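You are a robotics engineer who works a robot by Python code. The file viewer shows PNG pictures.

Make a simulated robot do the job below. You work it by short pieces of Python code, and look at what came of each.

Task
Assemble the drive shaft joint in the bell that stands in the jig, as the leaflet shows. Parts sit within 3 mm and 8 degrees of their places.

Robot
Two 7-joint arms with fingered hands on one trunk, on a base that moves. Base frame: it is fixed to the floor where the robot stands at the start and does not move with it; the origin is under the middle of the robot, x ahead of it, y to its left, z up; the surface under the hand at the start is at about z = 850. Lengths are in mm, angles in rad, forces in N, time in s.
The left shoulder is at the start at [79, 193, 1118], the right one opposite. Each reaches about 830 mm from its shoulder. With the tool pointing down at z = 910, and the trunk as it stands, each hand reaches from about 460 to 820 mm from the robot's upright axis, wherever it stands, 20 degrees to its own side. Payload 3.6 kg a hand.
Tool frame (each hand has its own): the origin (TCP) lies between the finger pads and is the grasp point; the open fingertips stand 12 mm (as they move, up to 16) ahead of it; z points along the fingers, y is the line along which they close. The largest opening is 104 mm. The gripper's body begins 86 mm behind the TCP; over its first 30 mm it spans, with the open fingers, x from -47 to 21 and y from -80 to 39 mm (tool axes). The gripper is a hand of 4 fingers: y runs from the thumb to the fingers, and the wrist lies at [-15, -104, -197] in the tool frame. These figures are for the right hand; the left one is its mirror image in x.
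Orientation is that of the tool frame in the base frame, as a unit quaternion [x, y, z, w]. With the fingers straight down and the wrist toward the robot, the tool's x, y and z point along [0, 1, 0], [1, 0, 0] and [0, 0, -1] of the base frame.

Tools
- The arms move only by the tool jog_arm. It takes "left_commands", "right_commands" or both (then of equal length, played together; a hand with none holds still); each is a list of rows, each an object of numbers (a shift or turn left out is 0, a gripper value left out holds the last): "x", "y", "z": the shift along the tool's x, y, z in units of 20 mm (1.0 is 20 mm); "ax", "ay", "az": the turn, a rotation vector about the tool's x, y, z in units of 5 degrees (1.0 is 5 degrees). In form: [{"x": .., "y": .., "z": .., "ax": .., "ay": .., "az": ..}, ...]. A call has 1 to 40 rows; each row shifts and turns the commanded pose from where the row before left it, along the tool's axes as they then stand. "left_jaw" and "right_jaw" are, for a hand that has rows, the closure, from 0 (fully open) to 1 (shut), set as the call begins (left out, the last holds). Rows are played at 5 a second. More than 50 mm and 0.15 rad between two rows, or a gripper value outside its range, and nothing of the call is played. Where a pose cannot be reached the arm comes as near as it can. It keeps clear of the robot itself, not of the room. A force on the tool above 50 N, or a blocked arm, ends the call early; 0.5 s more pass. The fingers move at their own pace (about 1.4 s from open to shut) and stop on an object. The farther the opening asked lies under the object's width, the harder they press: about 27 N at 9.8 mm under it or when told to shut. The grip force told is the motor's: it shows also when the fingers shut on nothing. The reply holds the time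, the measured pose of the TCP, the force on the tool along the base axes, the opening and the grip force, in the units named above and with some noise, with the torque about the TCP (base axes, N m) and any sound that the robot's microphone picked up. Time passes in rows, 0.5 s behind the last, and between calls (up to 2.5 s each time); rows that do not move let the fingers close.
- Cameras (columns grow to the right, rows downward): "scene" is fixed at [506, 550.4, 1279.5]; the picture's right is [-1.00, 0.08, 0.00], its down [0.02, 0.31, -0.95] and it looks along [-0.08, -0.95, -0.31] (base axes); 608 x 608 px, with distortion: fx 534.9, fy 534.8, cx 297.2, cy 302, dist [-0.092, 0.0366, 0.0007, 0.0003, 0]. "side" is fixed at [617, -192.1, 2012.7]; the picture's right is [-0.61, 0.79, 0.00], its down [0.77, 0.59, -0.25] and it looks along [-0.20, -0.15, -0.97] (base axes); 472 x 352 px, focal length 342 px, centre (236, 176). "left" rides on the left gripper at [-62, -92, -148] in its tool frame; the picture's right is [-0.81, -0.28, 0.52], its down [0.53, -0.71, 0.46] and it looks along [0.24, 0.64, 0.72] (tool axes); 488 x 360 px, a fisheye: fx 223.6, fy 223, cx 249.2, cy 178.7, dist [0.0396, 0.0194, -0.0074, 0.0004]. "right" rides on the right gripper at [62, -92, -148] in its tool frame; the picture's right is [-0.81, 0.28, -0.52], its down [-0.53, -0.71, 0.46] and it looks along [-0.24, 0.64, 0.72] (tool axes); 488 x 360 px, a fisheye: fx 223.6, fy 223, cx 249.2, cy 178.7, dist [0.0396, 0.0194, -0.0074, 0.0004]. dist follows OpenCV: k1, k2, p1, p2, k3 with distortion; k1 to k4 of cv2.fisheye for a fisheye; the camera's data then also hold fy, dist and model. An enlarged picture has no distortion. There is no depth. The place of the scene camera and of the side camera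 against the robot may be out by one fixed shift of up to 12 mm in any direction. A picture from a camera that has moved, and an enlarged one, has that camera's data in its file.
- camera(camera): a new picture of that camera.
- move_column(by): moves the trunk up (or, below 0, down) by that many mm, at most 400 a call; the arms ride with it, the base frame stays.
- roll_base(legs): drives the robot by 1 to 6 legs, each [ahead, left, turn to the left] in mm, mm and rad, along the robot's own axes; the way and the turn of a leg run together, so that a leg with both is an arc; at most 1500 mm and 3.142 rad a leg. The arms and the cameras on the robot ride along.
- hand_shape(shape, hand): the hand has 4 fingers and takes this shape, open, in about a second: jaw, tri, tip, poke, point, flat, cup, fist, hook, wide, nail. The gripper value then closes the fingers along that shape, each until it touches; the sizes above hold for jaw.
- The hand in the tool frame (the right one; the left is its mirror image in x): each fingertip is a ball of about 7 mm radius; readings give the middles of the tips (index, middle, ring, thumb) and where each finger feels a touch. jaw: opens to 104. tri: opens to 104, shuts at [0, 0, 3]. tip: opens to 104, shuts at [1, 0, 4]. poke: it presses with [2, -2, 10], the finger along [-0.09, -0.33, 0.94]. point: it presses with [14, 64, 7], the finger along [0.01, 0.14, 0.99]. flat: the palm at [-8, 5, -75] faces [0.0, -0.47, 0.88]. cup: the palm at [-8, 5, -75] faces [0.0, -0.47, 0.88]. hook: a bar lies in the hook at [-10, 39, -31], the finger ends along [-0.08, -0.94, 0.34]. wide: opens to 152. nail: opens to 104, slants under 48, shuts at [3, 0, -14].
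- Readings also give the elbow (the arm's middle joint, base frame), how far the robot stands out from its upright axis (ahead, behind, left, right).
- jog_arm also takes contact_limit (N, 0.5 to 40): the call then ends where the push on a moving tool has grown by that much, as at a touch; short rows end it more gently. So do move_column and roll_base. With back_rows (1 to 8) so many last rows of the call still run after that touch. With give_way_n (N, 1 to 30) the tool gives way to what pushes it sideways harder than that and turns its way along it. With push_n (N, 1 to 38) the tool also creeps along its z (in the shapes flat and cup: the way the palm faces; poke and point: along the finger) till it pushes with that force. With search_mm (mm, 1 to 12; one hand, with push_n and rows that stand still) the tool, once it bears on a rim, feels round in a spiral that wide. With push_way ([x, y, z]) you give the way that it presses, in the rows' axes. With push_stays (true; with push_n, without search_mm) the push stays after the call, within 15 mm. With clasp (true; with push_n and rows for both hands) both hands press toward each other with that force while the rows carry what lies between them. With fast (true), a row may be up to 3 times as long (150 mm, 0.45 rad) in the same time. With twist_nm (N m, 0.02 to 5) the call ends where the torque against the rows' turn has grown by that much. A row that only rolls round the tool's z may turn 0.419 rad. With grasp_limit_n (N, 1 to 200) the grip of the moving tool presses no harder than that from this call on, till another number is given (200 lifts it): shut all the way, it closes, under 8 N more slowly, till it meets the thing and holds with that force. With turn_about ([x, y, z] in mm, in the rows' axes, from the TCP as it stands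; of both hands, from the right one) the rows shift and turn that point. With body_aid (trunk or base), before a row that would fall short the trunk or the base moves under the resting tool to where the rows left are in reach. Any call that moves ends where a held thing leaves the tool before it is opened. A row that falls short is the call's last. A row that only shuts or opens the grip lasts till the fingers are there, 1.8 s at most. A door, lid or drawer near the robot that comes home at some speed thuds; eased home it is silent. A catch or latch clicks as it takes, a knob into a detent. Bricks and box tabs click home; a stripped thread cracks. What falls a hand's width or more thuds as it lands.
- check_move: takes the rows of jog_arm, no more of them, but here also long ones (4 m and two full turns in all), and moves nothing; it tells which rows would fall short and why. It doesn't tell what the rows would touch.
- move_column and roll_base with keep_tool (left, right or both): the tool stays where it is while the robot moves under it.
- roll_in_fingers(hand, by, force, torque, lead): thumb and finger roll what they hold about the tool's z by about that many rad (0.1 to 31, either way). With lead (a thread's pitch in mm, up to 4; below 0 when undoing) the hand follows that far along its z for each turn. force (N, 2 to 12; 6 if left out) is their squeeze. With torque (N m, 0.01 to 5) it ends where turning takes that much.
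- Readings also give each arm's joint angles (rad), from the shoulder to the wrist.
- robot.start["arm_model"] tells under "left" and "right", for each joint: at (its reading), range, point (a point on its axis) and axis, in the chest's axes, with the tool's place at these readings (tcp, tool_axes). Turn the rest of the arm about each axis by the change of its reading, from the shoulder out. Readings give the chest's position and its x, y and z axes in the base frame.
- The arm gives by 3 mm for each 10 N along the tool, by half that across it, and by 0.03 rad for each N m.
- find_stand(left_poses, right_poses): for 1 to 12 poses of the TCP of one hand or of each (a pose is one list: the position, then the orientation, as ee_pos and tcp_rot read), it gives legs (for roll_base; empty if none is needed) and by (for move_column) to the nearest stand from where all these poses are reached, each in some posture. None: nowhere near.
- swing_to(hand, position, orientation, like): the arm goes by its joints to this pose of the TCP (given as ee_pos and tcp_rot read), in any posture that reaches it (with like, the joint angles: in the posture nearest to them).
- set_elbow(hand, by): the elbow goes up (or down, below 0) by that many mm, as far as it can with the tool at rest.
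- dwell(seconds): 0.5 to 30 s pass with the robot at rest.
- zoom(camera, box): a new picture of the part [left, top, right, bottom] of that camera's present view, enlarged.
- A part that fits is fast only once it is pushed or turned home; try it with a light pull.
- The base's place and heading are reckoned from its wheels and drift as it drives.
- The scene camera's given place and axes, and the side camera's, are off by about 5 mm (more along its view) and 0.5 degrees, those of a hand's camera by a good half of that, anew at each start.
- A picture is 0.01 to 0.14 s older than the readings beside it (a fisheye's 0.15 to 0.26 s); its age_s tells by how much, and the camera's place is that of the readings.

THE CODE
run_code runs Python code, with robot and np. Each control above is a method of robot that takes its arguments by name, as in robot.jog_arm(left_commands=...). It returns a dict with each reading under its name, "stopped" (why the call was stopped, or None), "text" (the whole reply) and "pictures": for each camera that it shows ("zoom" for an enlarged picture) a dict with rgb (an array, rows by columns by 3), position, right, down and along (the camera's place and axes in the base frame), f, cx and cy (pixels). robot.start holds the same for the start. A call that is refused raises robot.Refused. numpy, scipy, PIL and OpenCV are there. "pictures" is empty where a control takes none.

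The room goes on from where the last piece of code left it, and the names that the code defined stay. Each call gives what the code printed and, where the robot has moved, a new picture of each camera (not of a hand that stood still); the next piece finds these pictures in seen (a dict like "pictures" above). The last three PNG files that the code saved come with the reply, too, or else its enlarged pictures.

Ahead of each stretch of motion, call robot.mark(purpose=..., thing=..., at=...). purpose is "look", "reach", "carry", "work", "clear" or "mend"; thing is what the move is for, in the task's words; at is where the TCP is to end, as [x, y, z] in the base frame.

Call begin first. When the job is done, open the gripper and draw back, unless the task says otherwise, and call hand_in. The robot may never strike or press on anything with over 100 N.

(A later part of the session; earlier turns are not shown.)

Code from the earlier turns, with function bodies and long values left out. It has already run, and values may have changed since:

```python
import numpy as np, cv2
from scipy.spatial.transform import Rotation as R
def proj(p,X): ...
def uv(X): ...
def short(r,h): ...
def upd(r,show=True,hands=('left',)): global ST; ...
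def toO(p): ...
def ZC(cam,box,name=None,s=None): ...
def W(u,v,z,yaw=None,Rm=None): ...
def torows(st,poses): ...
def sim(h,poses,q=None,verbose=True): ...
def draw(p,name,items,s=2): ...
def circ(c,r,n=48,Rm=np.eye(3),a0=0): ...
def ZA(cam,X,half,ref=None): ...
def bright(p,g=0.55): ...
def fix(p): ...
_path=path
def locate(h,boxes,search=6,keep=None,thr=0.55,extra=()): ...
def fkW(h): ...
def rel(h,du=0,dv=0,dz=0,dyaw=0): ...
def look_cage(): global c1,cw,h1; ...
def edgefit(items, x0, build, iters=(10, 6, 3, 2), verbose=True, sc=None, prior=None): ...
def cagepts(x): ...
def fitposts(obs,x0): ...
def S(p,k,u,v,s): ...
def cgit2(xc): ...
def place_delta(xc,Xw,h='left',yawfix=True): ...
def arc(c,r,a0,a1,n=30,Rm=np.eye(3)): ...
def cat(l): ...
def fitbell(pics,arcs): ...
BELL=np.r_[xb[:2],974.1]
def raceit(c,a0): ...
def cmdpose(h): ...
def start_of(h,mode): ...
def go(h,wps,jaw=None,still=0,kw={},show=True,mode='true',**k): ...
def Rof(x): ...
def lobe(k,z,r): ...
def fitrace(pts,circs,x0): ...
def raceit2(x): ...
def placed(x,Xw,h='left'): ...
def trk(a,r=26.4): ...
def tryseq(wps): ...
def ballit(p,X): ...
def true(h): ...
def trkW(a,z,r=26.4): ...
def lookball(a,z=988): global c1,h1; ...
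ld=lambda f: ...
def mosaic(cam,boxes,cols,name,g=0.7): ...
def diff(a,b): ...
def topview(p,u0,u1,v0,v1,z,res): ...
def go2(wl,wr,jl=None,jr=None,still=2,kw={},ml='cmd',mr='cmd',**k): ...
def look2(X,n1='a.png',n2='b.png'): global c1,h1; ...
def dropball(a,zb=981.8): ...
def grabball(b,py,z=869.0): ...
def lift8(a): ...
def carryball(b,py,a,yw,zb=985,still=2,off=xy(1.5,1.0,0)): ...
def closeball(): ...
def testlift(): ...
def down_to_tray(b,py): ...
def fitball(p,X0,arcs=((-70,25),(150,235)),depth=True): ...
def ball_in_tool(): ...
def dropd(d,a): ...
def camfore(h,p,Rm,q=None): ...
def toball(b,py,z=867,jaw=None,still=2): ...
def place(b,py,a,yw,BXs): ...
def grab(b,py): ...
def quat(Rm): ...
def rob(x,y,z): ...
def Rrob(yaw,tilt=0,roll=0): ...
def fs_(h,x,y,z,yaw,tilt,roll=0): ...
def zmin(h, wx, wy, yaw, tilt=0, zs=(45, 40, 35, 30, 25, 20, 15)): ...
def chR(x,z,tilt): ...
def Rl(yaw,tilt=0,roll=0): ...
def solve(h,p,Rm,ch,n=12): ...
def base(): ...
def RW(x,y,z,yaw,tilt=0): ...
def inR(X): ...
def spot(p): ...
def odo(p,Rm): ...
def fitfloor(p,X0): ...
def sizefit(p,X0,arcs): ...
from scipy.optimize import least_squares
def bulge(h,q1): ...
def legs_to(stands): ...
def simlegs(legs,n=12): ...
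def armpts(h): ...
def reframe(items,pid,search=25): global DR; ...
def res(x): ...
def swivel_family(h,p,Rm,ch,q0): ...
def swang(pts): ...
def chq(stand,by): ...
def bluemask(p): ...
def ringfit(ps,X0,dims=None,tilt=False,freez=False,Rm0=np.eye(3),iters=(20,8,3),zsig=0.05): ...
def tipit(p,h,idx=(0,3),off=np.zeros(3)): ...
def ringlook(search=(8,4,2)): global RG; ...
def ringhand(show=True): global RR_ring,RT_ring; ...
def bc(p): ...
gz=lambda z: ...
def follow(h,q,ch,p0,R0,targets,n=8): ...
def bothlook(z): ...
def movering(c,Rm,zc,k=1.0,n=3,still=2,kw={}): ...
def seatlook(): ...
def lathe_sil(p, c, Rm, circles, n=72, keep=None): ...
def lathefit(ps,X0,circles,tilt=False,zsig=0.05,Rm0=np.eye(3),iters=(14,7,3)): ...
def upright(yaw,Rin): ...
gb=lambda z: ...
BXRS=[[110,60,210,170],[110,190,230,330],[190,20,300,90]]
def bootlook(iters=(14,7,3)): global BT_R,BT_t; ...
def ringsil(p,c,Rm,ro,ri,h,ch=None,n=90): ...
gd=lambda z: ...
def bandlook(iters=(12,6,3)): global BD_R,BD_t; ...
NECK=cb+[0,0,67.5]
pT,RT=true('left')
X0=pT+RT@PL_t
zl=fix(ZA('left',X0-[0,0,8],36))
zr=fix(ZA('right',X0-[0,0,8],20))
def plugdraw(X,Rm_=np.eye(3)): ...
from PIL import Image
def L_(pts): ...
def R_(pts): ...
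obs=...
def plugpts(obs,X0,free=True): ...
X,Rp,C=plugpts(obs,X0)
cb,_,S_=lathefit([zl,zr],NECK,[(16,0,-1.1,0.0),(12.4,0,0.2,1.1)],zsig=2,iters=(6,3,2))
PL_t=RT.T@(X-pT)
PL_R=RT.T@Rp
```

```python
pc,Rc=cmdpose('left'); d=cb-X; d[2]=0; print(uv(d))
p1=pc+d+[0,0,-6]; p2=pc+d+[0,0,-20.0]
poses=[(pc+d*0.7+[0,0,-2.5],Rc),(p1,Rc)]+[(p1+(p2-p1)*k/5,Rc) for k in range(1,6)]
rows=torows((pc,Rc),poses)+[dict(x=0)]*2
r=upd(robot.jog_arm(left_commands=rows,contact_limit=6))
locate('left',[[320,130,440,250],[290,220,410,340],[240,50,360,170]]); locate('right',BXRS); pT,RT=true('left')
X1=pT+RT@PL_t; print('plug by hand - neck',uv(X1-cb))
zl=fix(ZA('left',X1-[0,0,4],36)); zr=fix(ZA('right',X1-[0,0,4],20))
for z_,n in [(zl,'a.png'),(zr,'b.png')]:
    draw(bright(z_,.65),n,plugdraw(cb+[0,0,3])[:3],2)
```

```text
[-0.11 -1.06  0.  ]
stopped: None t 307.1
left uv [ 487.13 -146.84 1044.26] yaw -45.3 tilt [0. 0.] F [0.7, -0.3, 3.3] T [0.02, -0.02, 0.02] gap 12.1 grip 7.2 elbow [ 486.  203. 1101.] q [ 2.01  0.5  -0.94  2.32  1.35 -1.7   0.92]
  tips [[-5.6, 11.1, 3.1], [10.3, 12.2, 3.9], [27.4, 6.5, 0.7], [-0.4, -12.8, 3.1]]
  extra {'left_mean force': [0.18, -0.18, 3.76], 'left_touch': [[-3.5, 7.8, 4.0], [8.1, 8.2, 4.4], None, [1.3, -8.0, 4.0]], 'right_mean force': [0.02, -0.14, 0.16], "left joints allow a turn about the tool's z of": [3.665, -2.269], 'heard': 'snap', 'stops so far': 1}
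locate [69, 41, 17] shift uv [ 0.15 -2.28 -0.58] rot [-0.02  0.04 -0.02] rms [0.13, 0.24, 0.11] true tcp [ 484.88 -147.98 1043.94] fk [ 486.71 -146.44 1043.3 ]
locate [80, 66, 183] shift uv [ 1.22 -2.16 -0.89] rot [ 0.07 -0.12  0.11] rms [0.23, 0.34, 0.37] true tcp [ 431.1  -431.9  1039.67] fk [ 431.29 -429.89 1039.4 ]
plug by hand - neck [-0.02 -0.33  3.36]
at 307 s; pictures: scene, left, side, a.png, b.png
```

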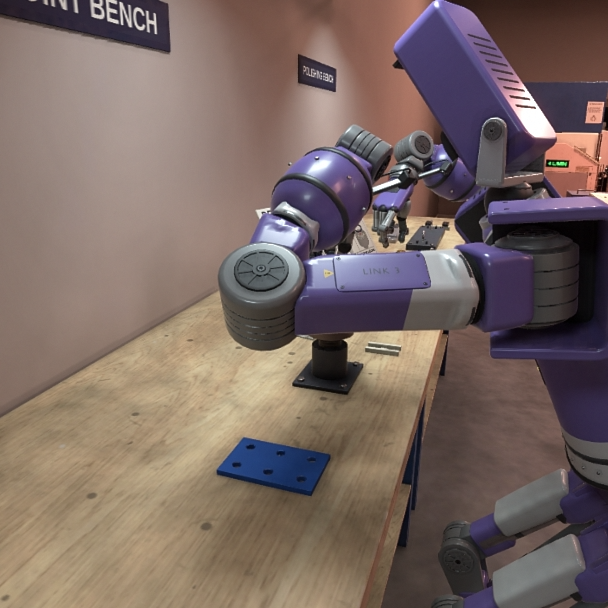

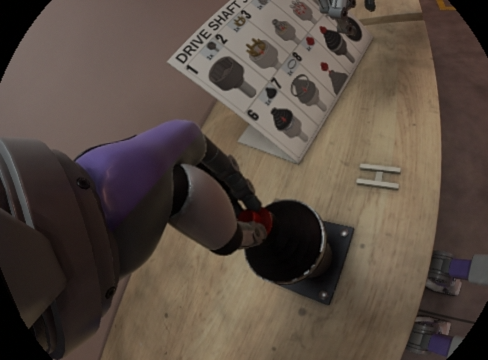

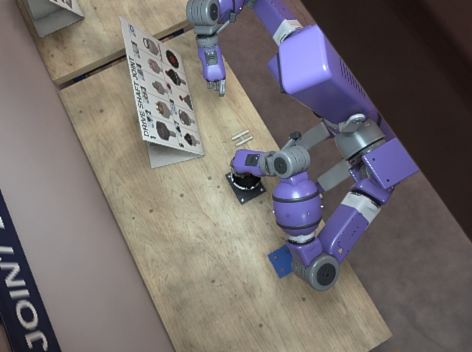

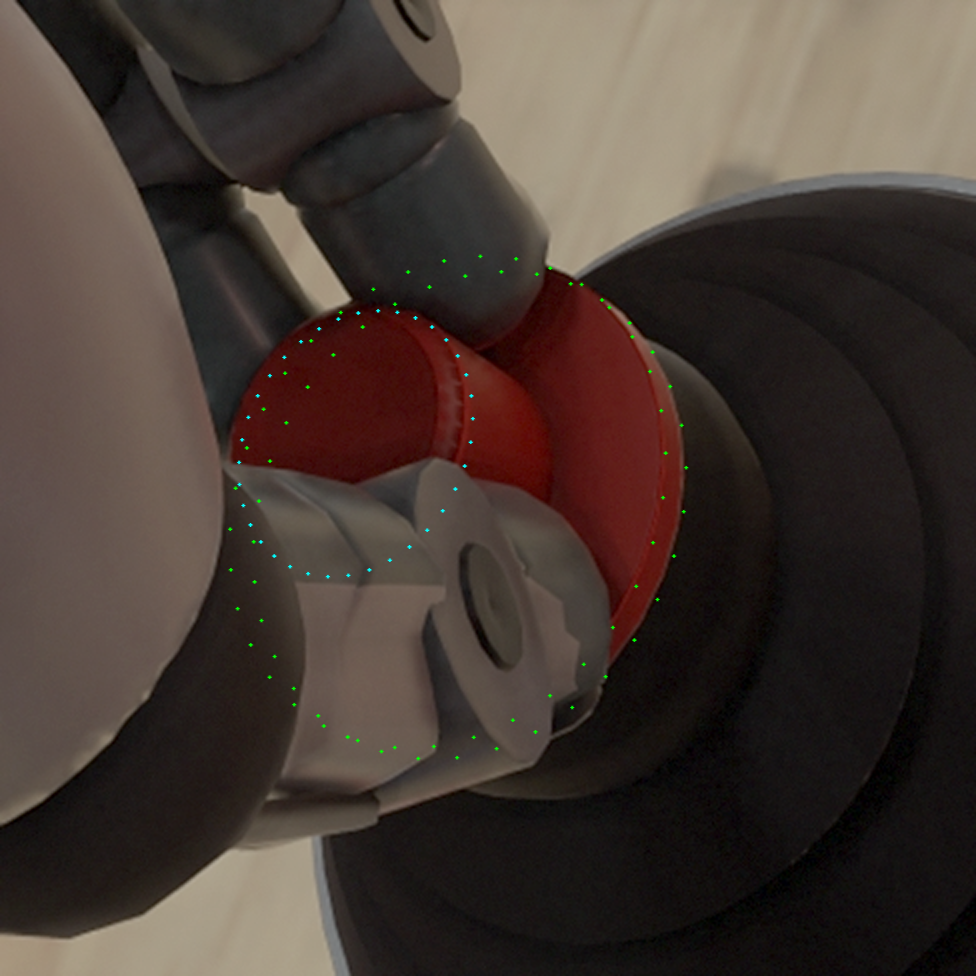

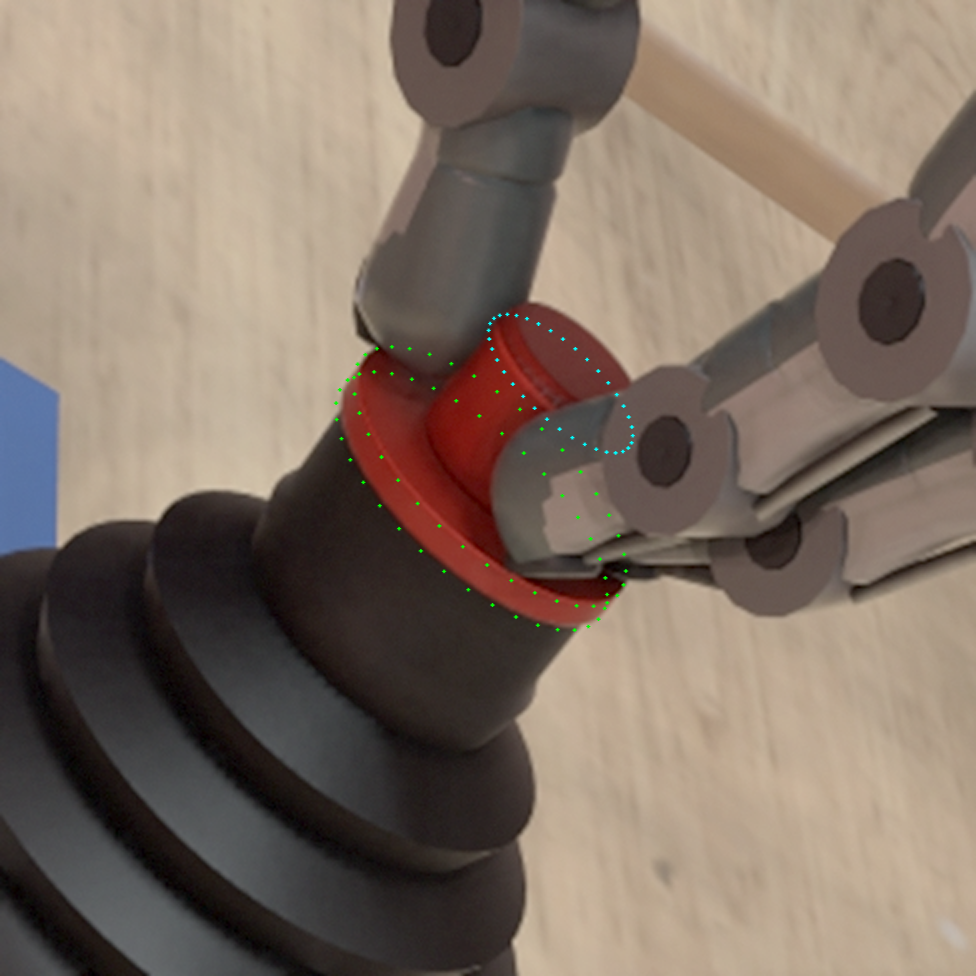

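```python
pc,Rc=cmdpose('left')
wps=[(pc+[0,0,30],Rc),W(485,-110,1092,-43),W(475,20,1080,-35)]
st,po=_path('left',wps,start=(pc,Rc),vmax=32)
sim('left',po); rows=[dict(x=0)]*2+torows(st,po)+[dict(x=0)]*2
chk=short(robot.check_move(left_commands=rows),'left'); print(chk)
if chk=='ok':
    robot.mark(purpose='clear',thing='assembled drive shaft joint',at=[float(a) for a in toO(wps[-1][0])])
    r=upd(robot.jog_arm(left_commands=rows,left_jaw=0.0,right_commands=[dict(x=0)]*len(rows),right_jaw=0.0),hands=('left','right'))
```

```text
sim err 0.0 min leaflet clearance 182 lowest elbow 1099.0 end elbow [ 363.  317. 1099.] [ 1.91  1.03 -0.55  2.41  1.68 -1.73  0.72]
ok
stopped: None t 314.5
left uv [ 473.45   18.6  1080.76] yaw -34.9 tilt [0.22 0.06] F [-0.5, 0.1, 0.5] T [-0.03, 0.01, 0.0] gap 103.4 grip 0.1 elbow [ 359.  340. 1114.] q [ 1.98  1.08 -0.64  2.42  1.7  -1.66  0.71]
  tips [[-6.2, 57.5, 3.5], [11.6, 59.0, 4.2], [27.7, 60.2, 0.1], [0.0, -59.7, 1.9]]
right uv [ 430.91 -431.1  1041.06] yaw 72.0 tilt [ 0.06 -0.15] F [-0.7, 0.6, 0.0] T [0.02, -0.01, 0.01] gap 99.2 grip 0.0 elbow [ 224. -630. 1099.] q [-0.17  1.44  1.26  2.18  2.21 -1.54 -0.62]
  tips [[-0.3, 57.9, 2.3], [-9.2, -4.3, -47.4], [-24.9, -6.7, -55.6], [-0.9, -59.0, 1.6]]
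  extra {'left_mean force': [-0.24, 0.51, 0.19], 'right_mean force': [0.12, 0.21, -0.23], "left joints allow a turn about the tool's z of": [3.491, -2.269], "right joints allow a turn about the tool's z of": [0.873, -2.618], 'stops so far': 1}
at 315 s; pictures: scene, right, left, side
```

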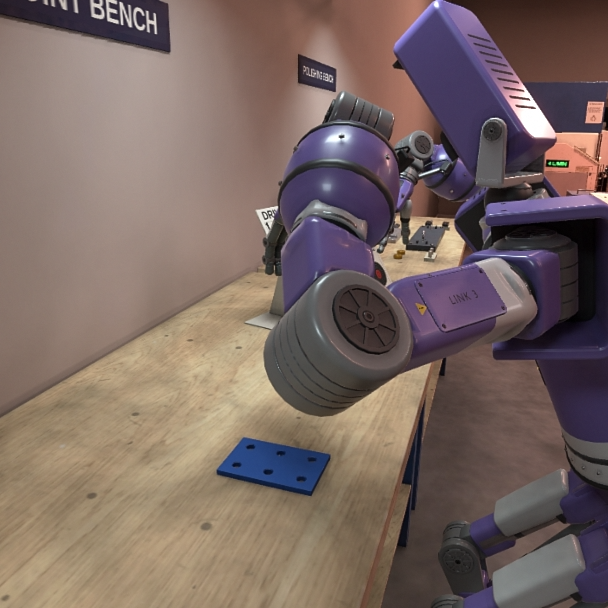

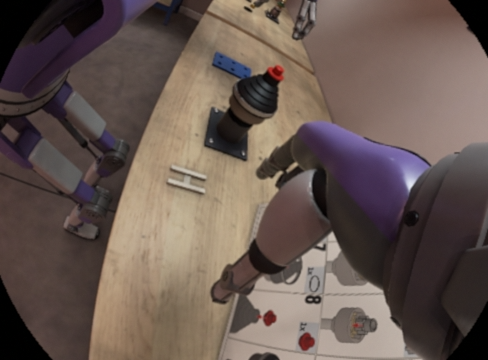

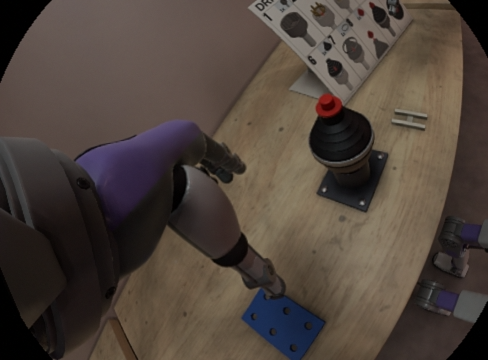

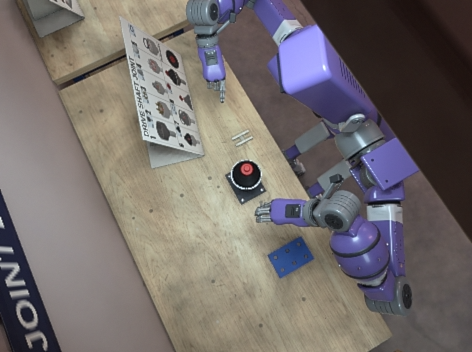

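```python
locate('right',BXRS)
zr=fix(ZA('right',BELL+[0,0,15],42)); zl=ZA('left',BELL+[0,0,10],48)
draw(bright(zr,.7),'a.png',[(circ(cb+[0,0,3],17,36),(0,255,0)),(circ(BELL+[0,0,-0.3],47.9,72),(0,255,0))],2)
draw(bright(zl,.7),'b.png',[],2)
z3=ZC('left',[270,0,420,110]); draw(bright(z3,.8),'c.png',[],2)
```

```text
locate [80, 69, 191] shift uv [ 1.04 -1.94 -1.03] rot [ 0.08 -0.16  0.1 ] rms [0.16, 0.41, 0.32] true tcp [ 431.08 -431.78 1039.62] fk [ 431.09 -430.26 1038.8 ]
at 315 s; pictures: a.png, b.png, c.png
```

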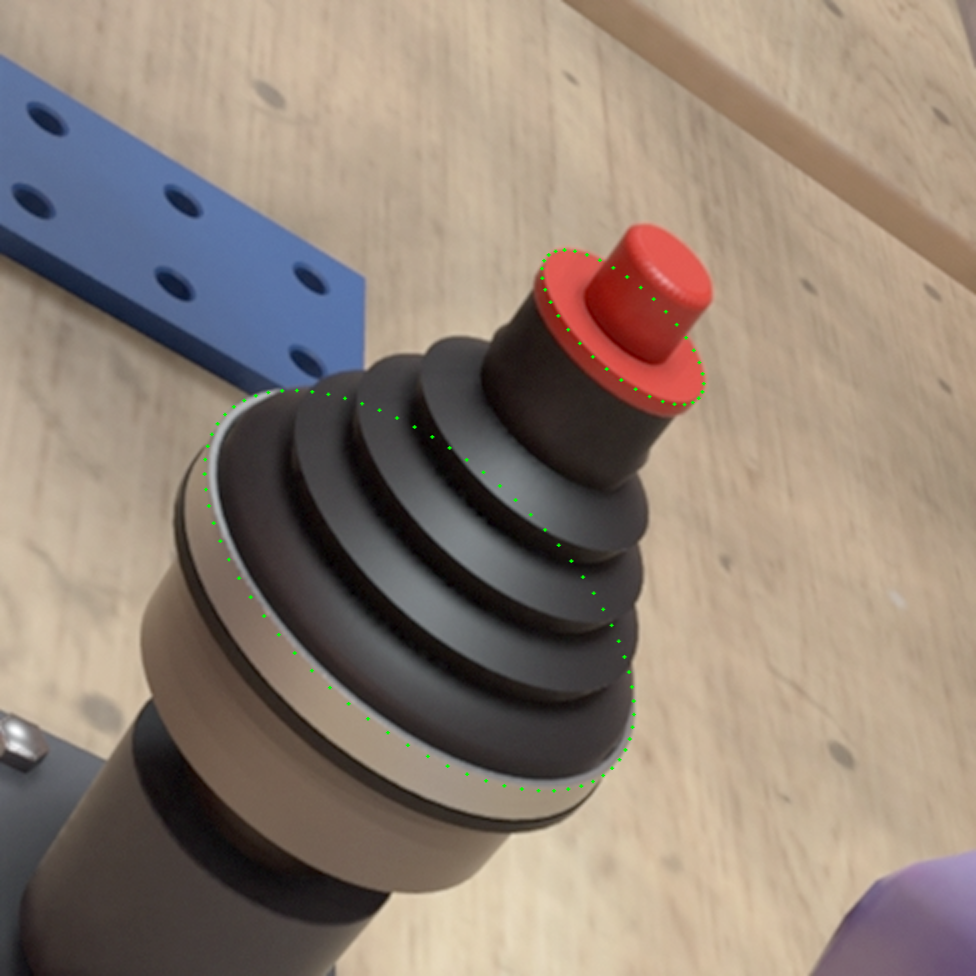

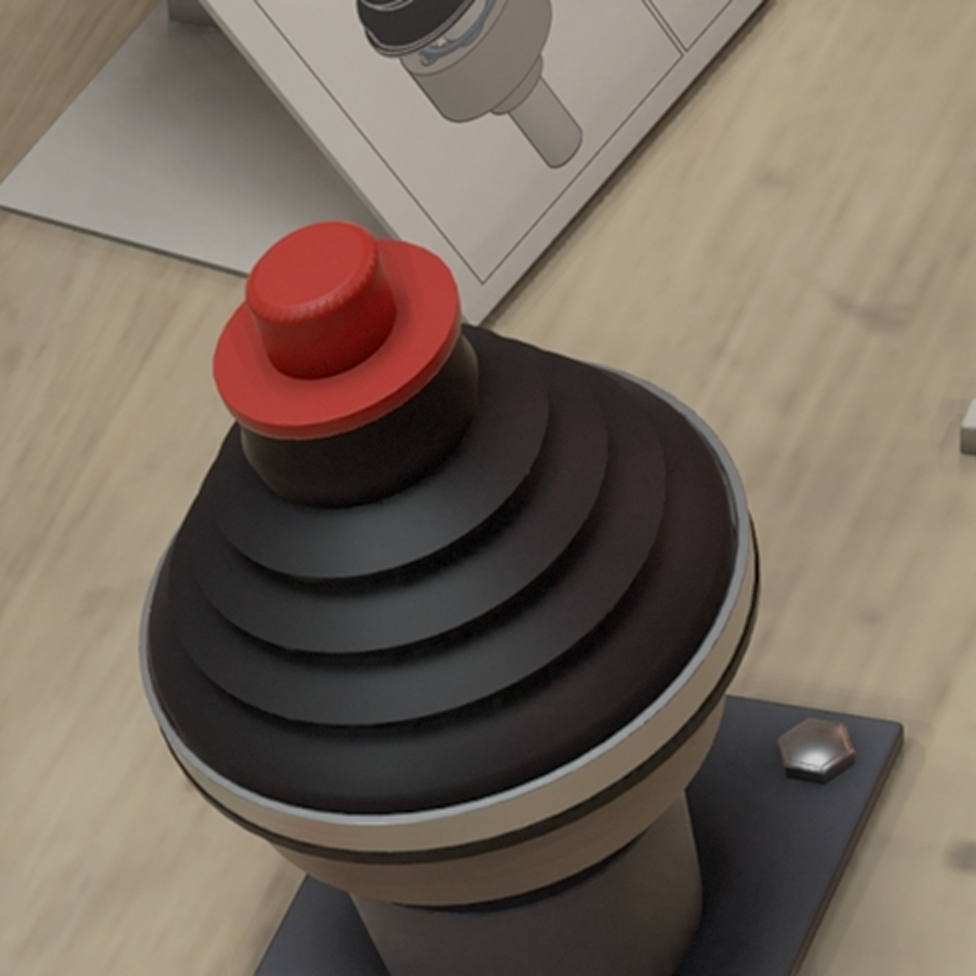

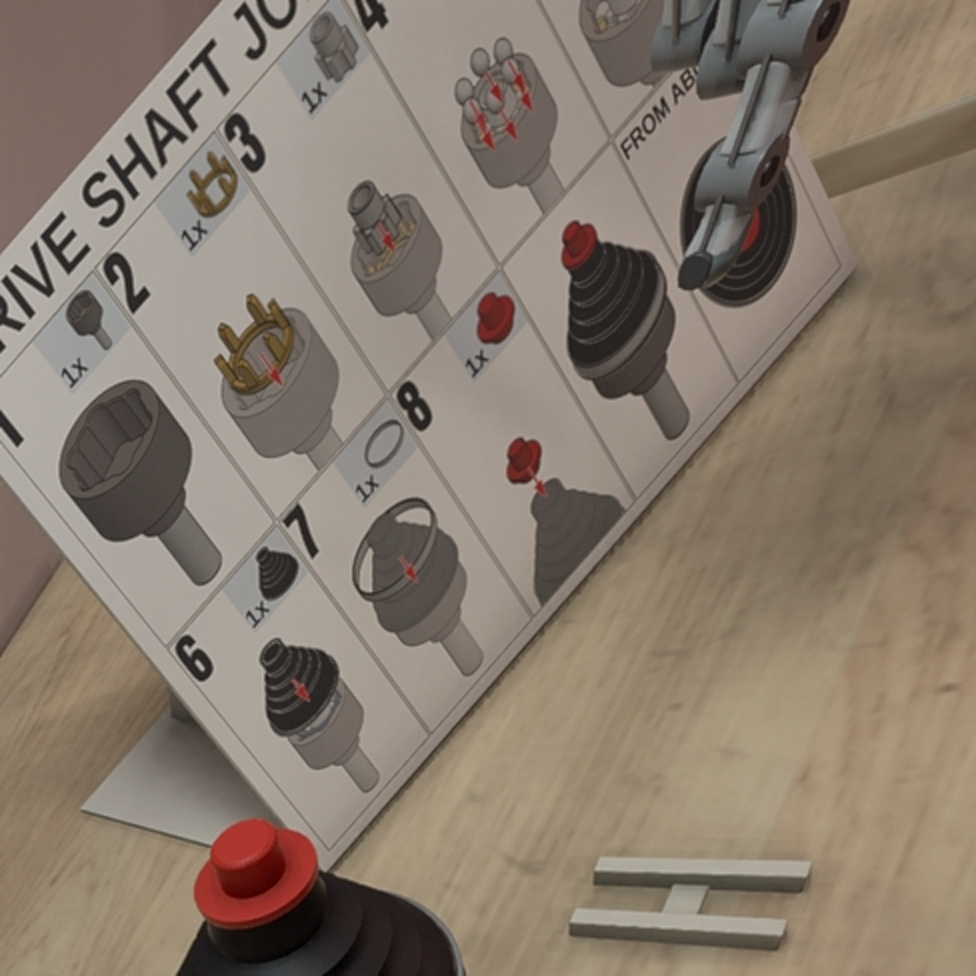

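Request:
hand_in()

```text
Handed in.
```

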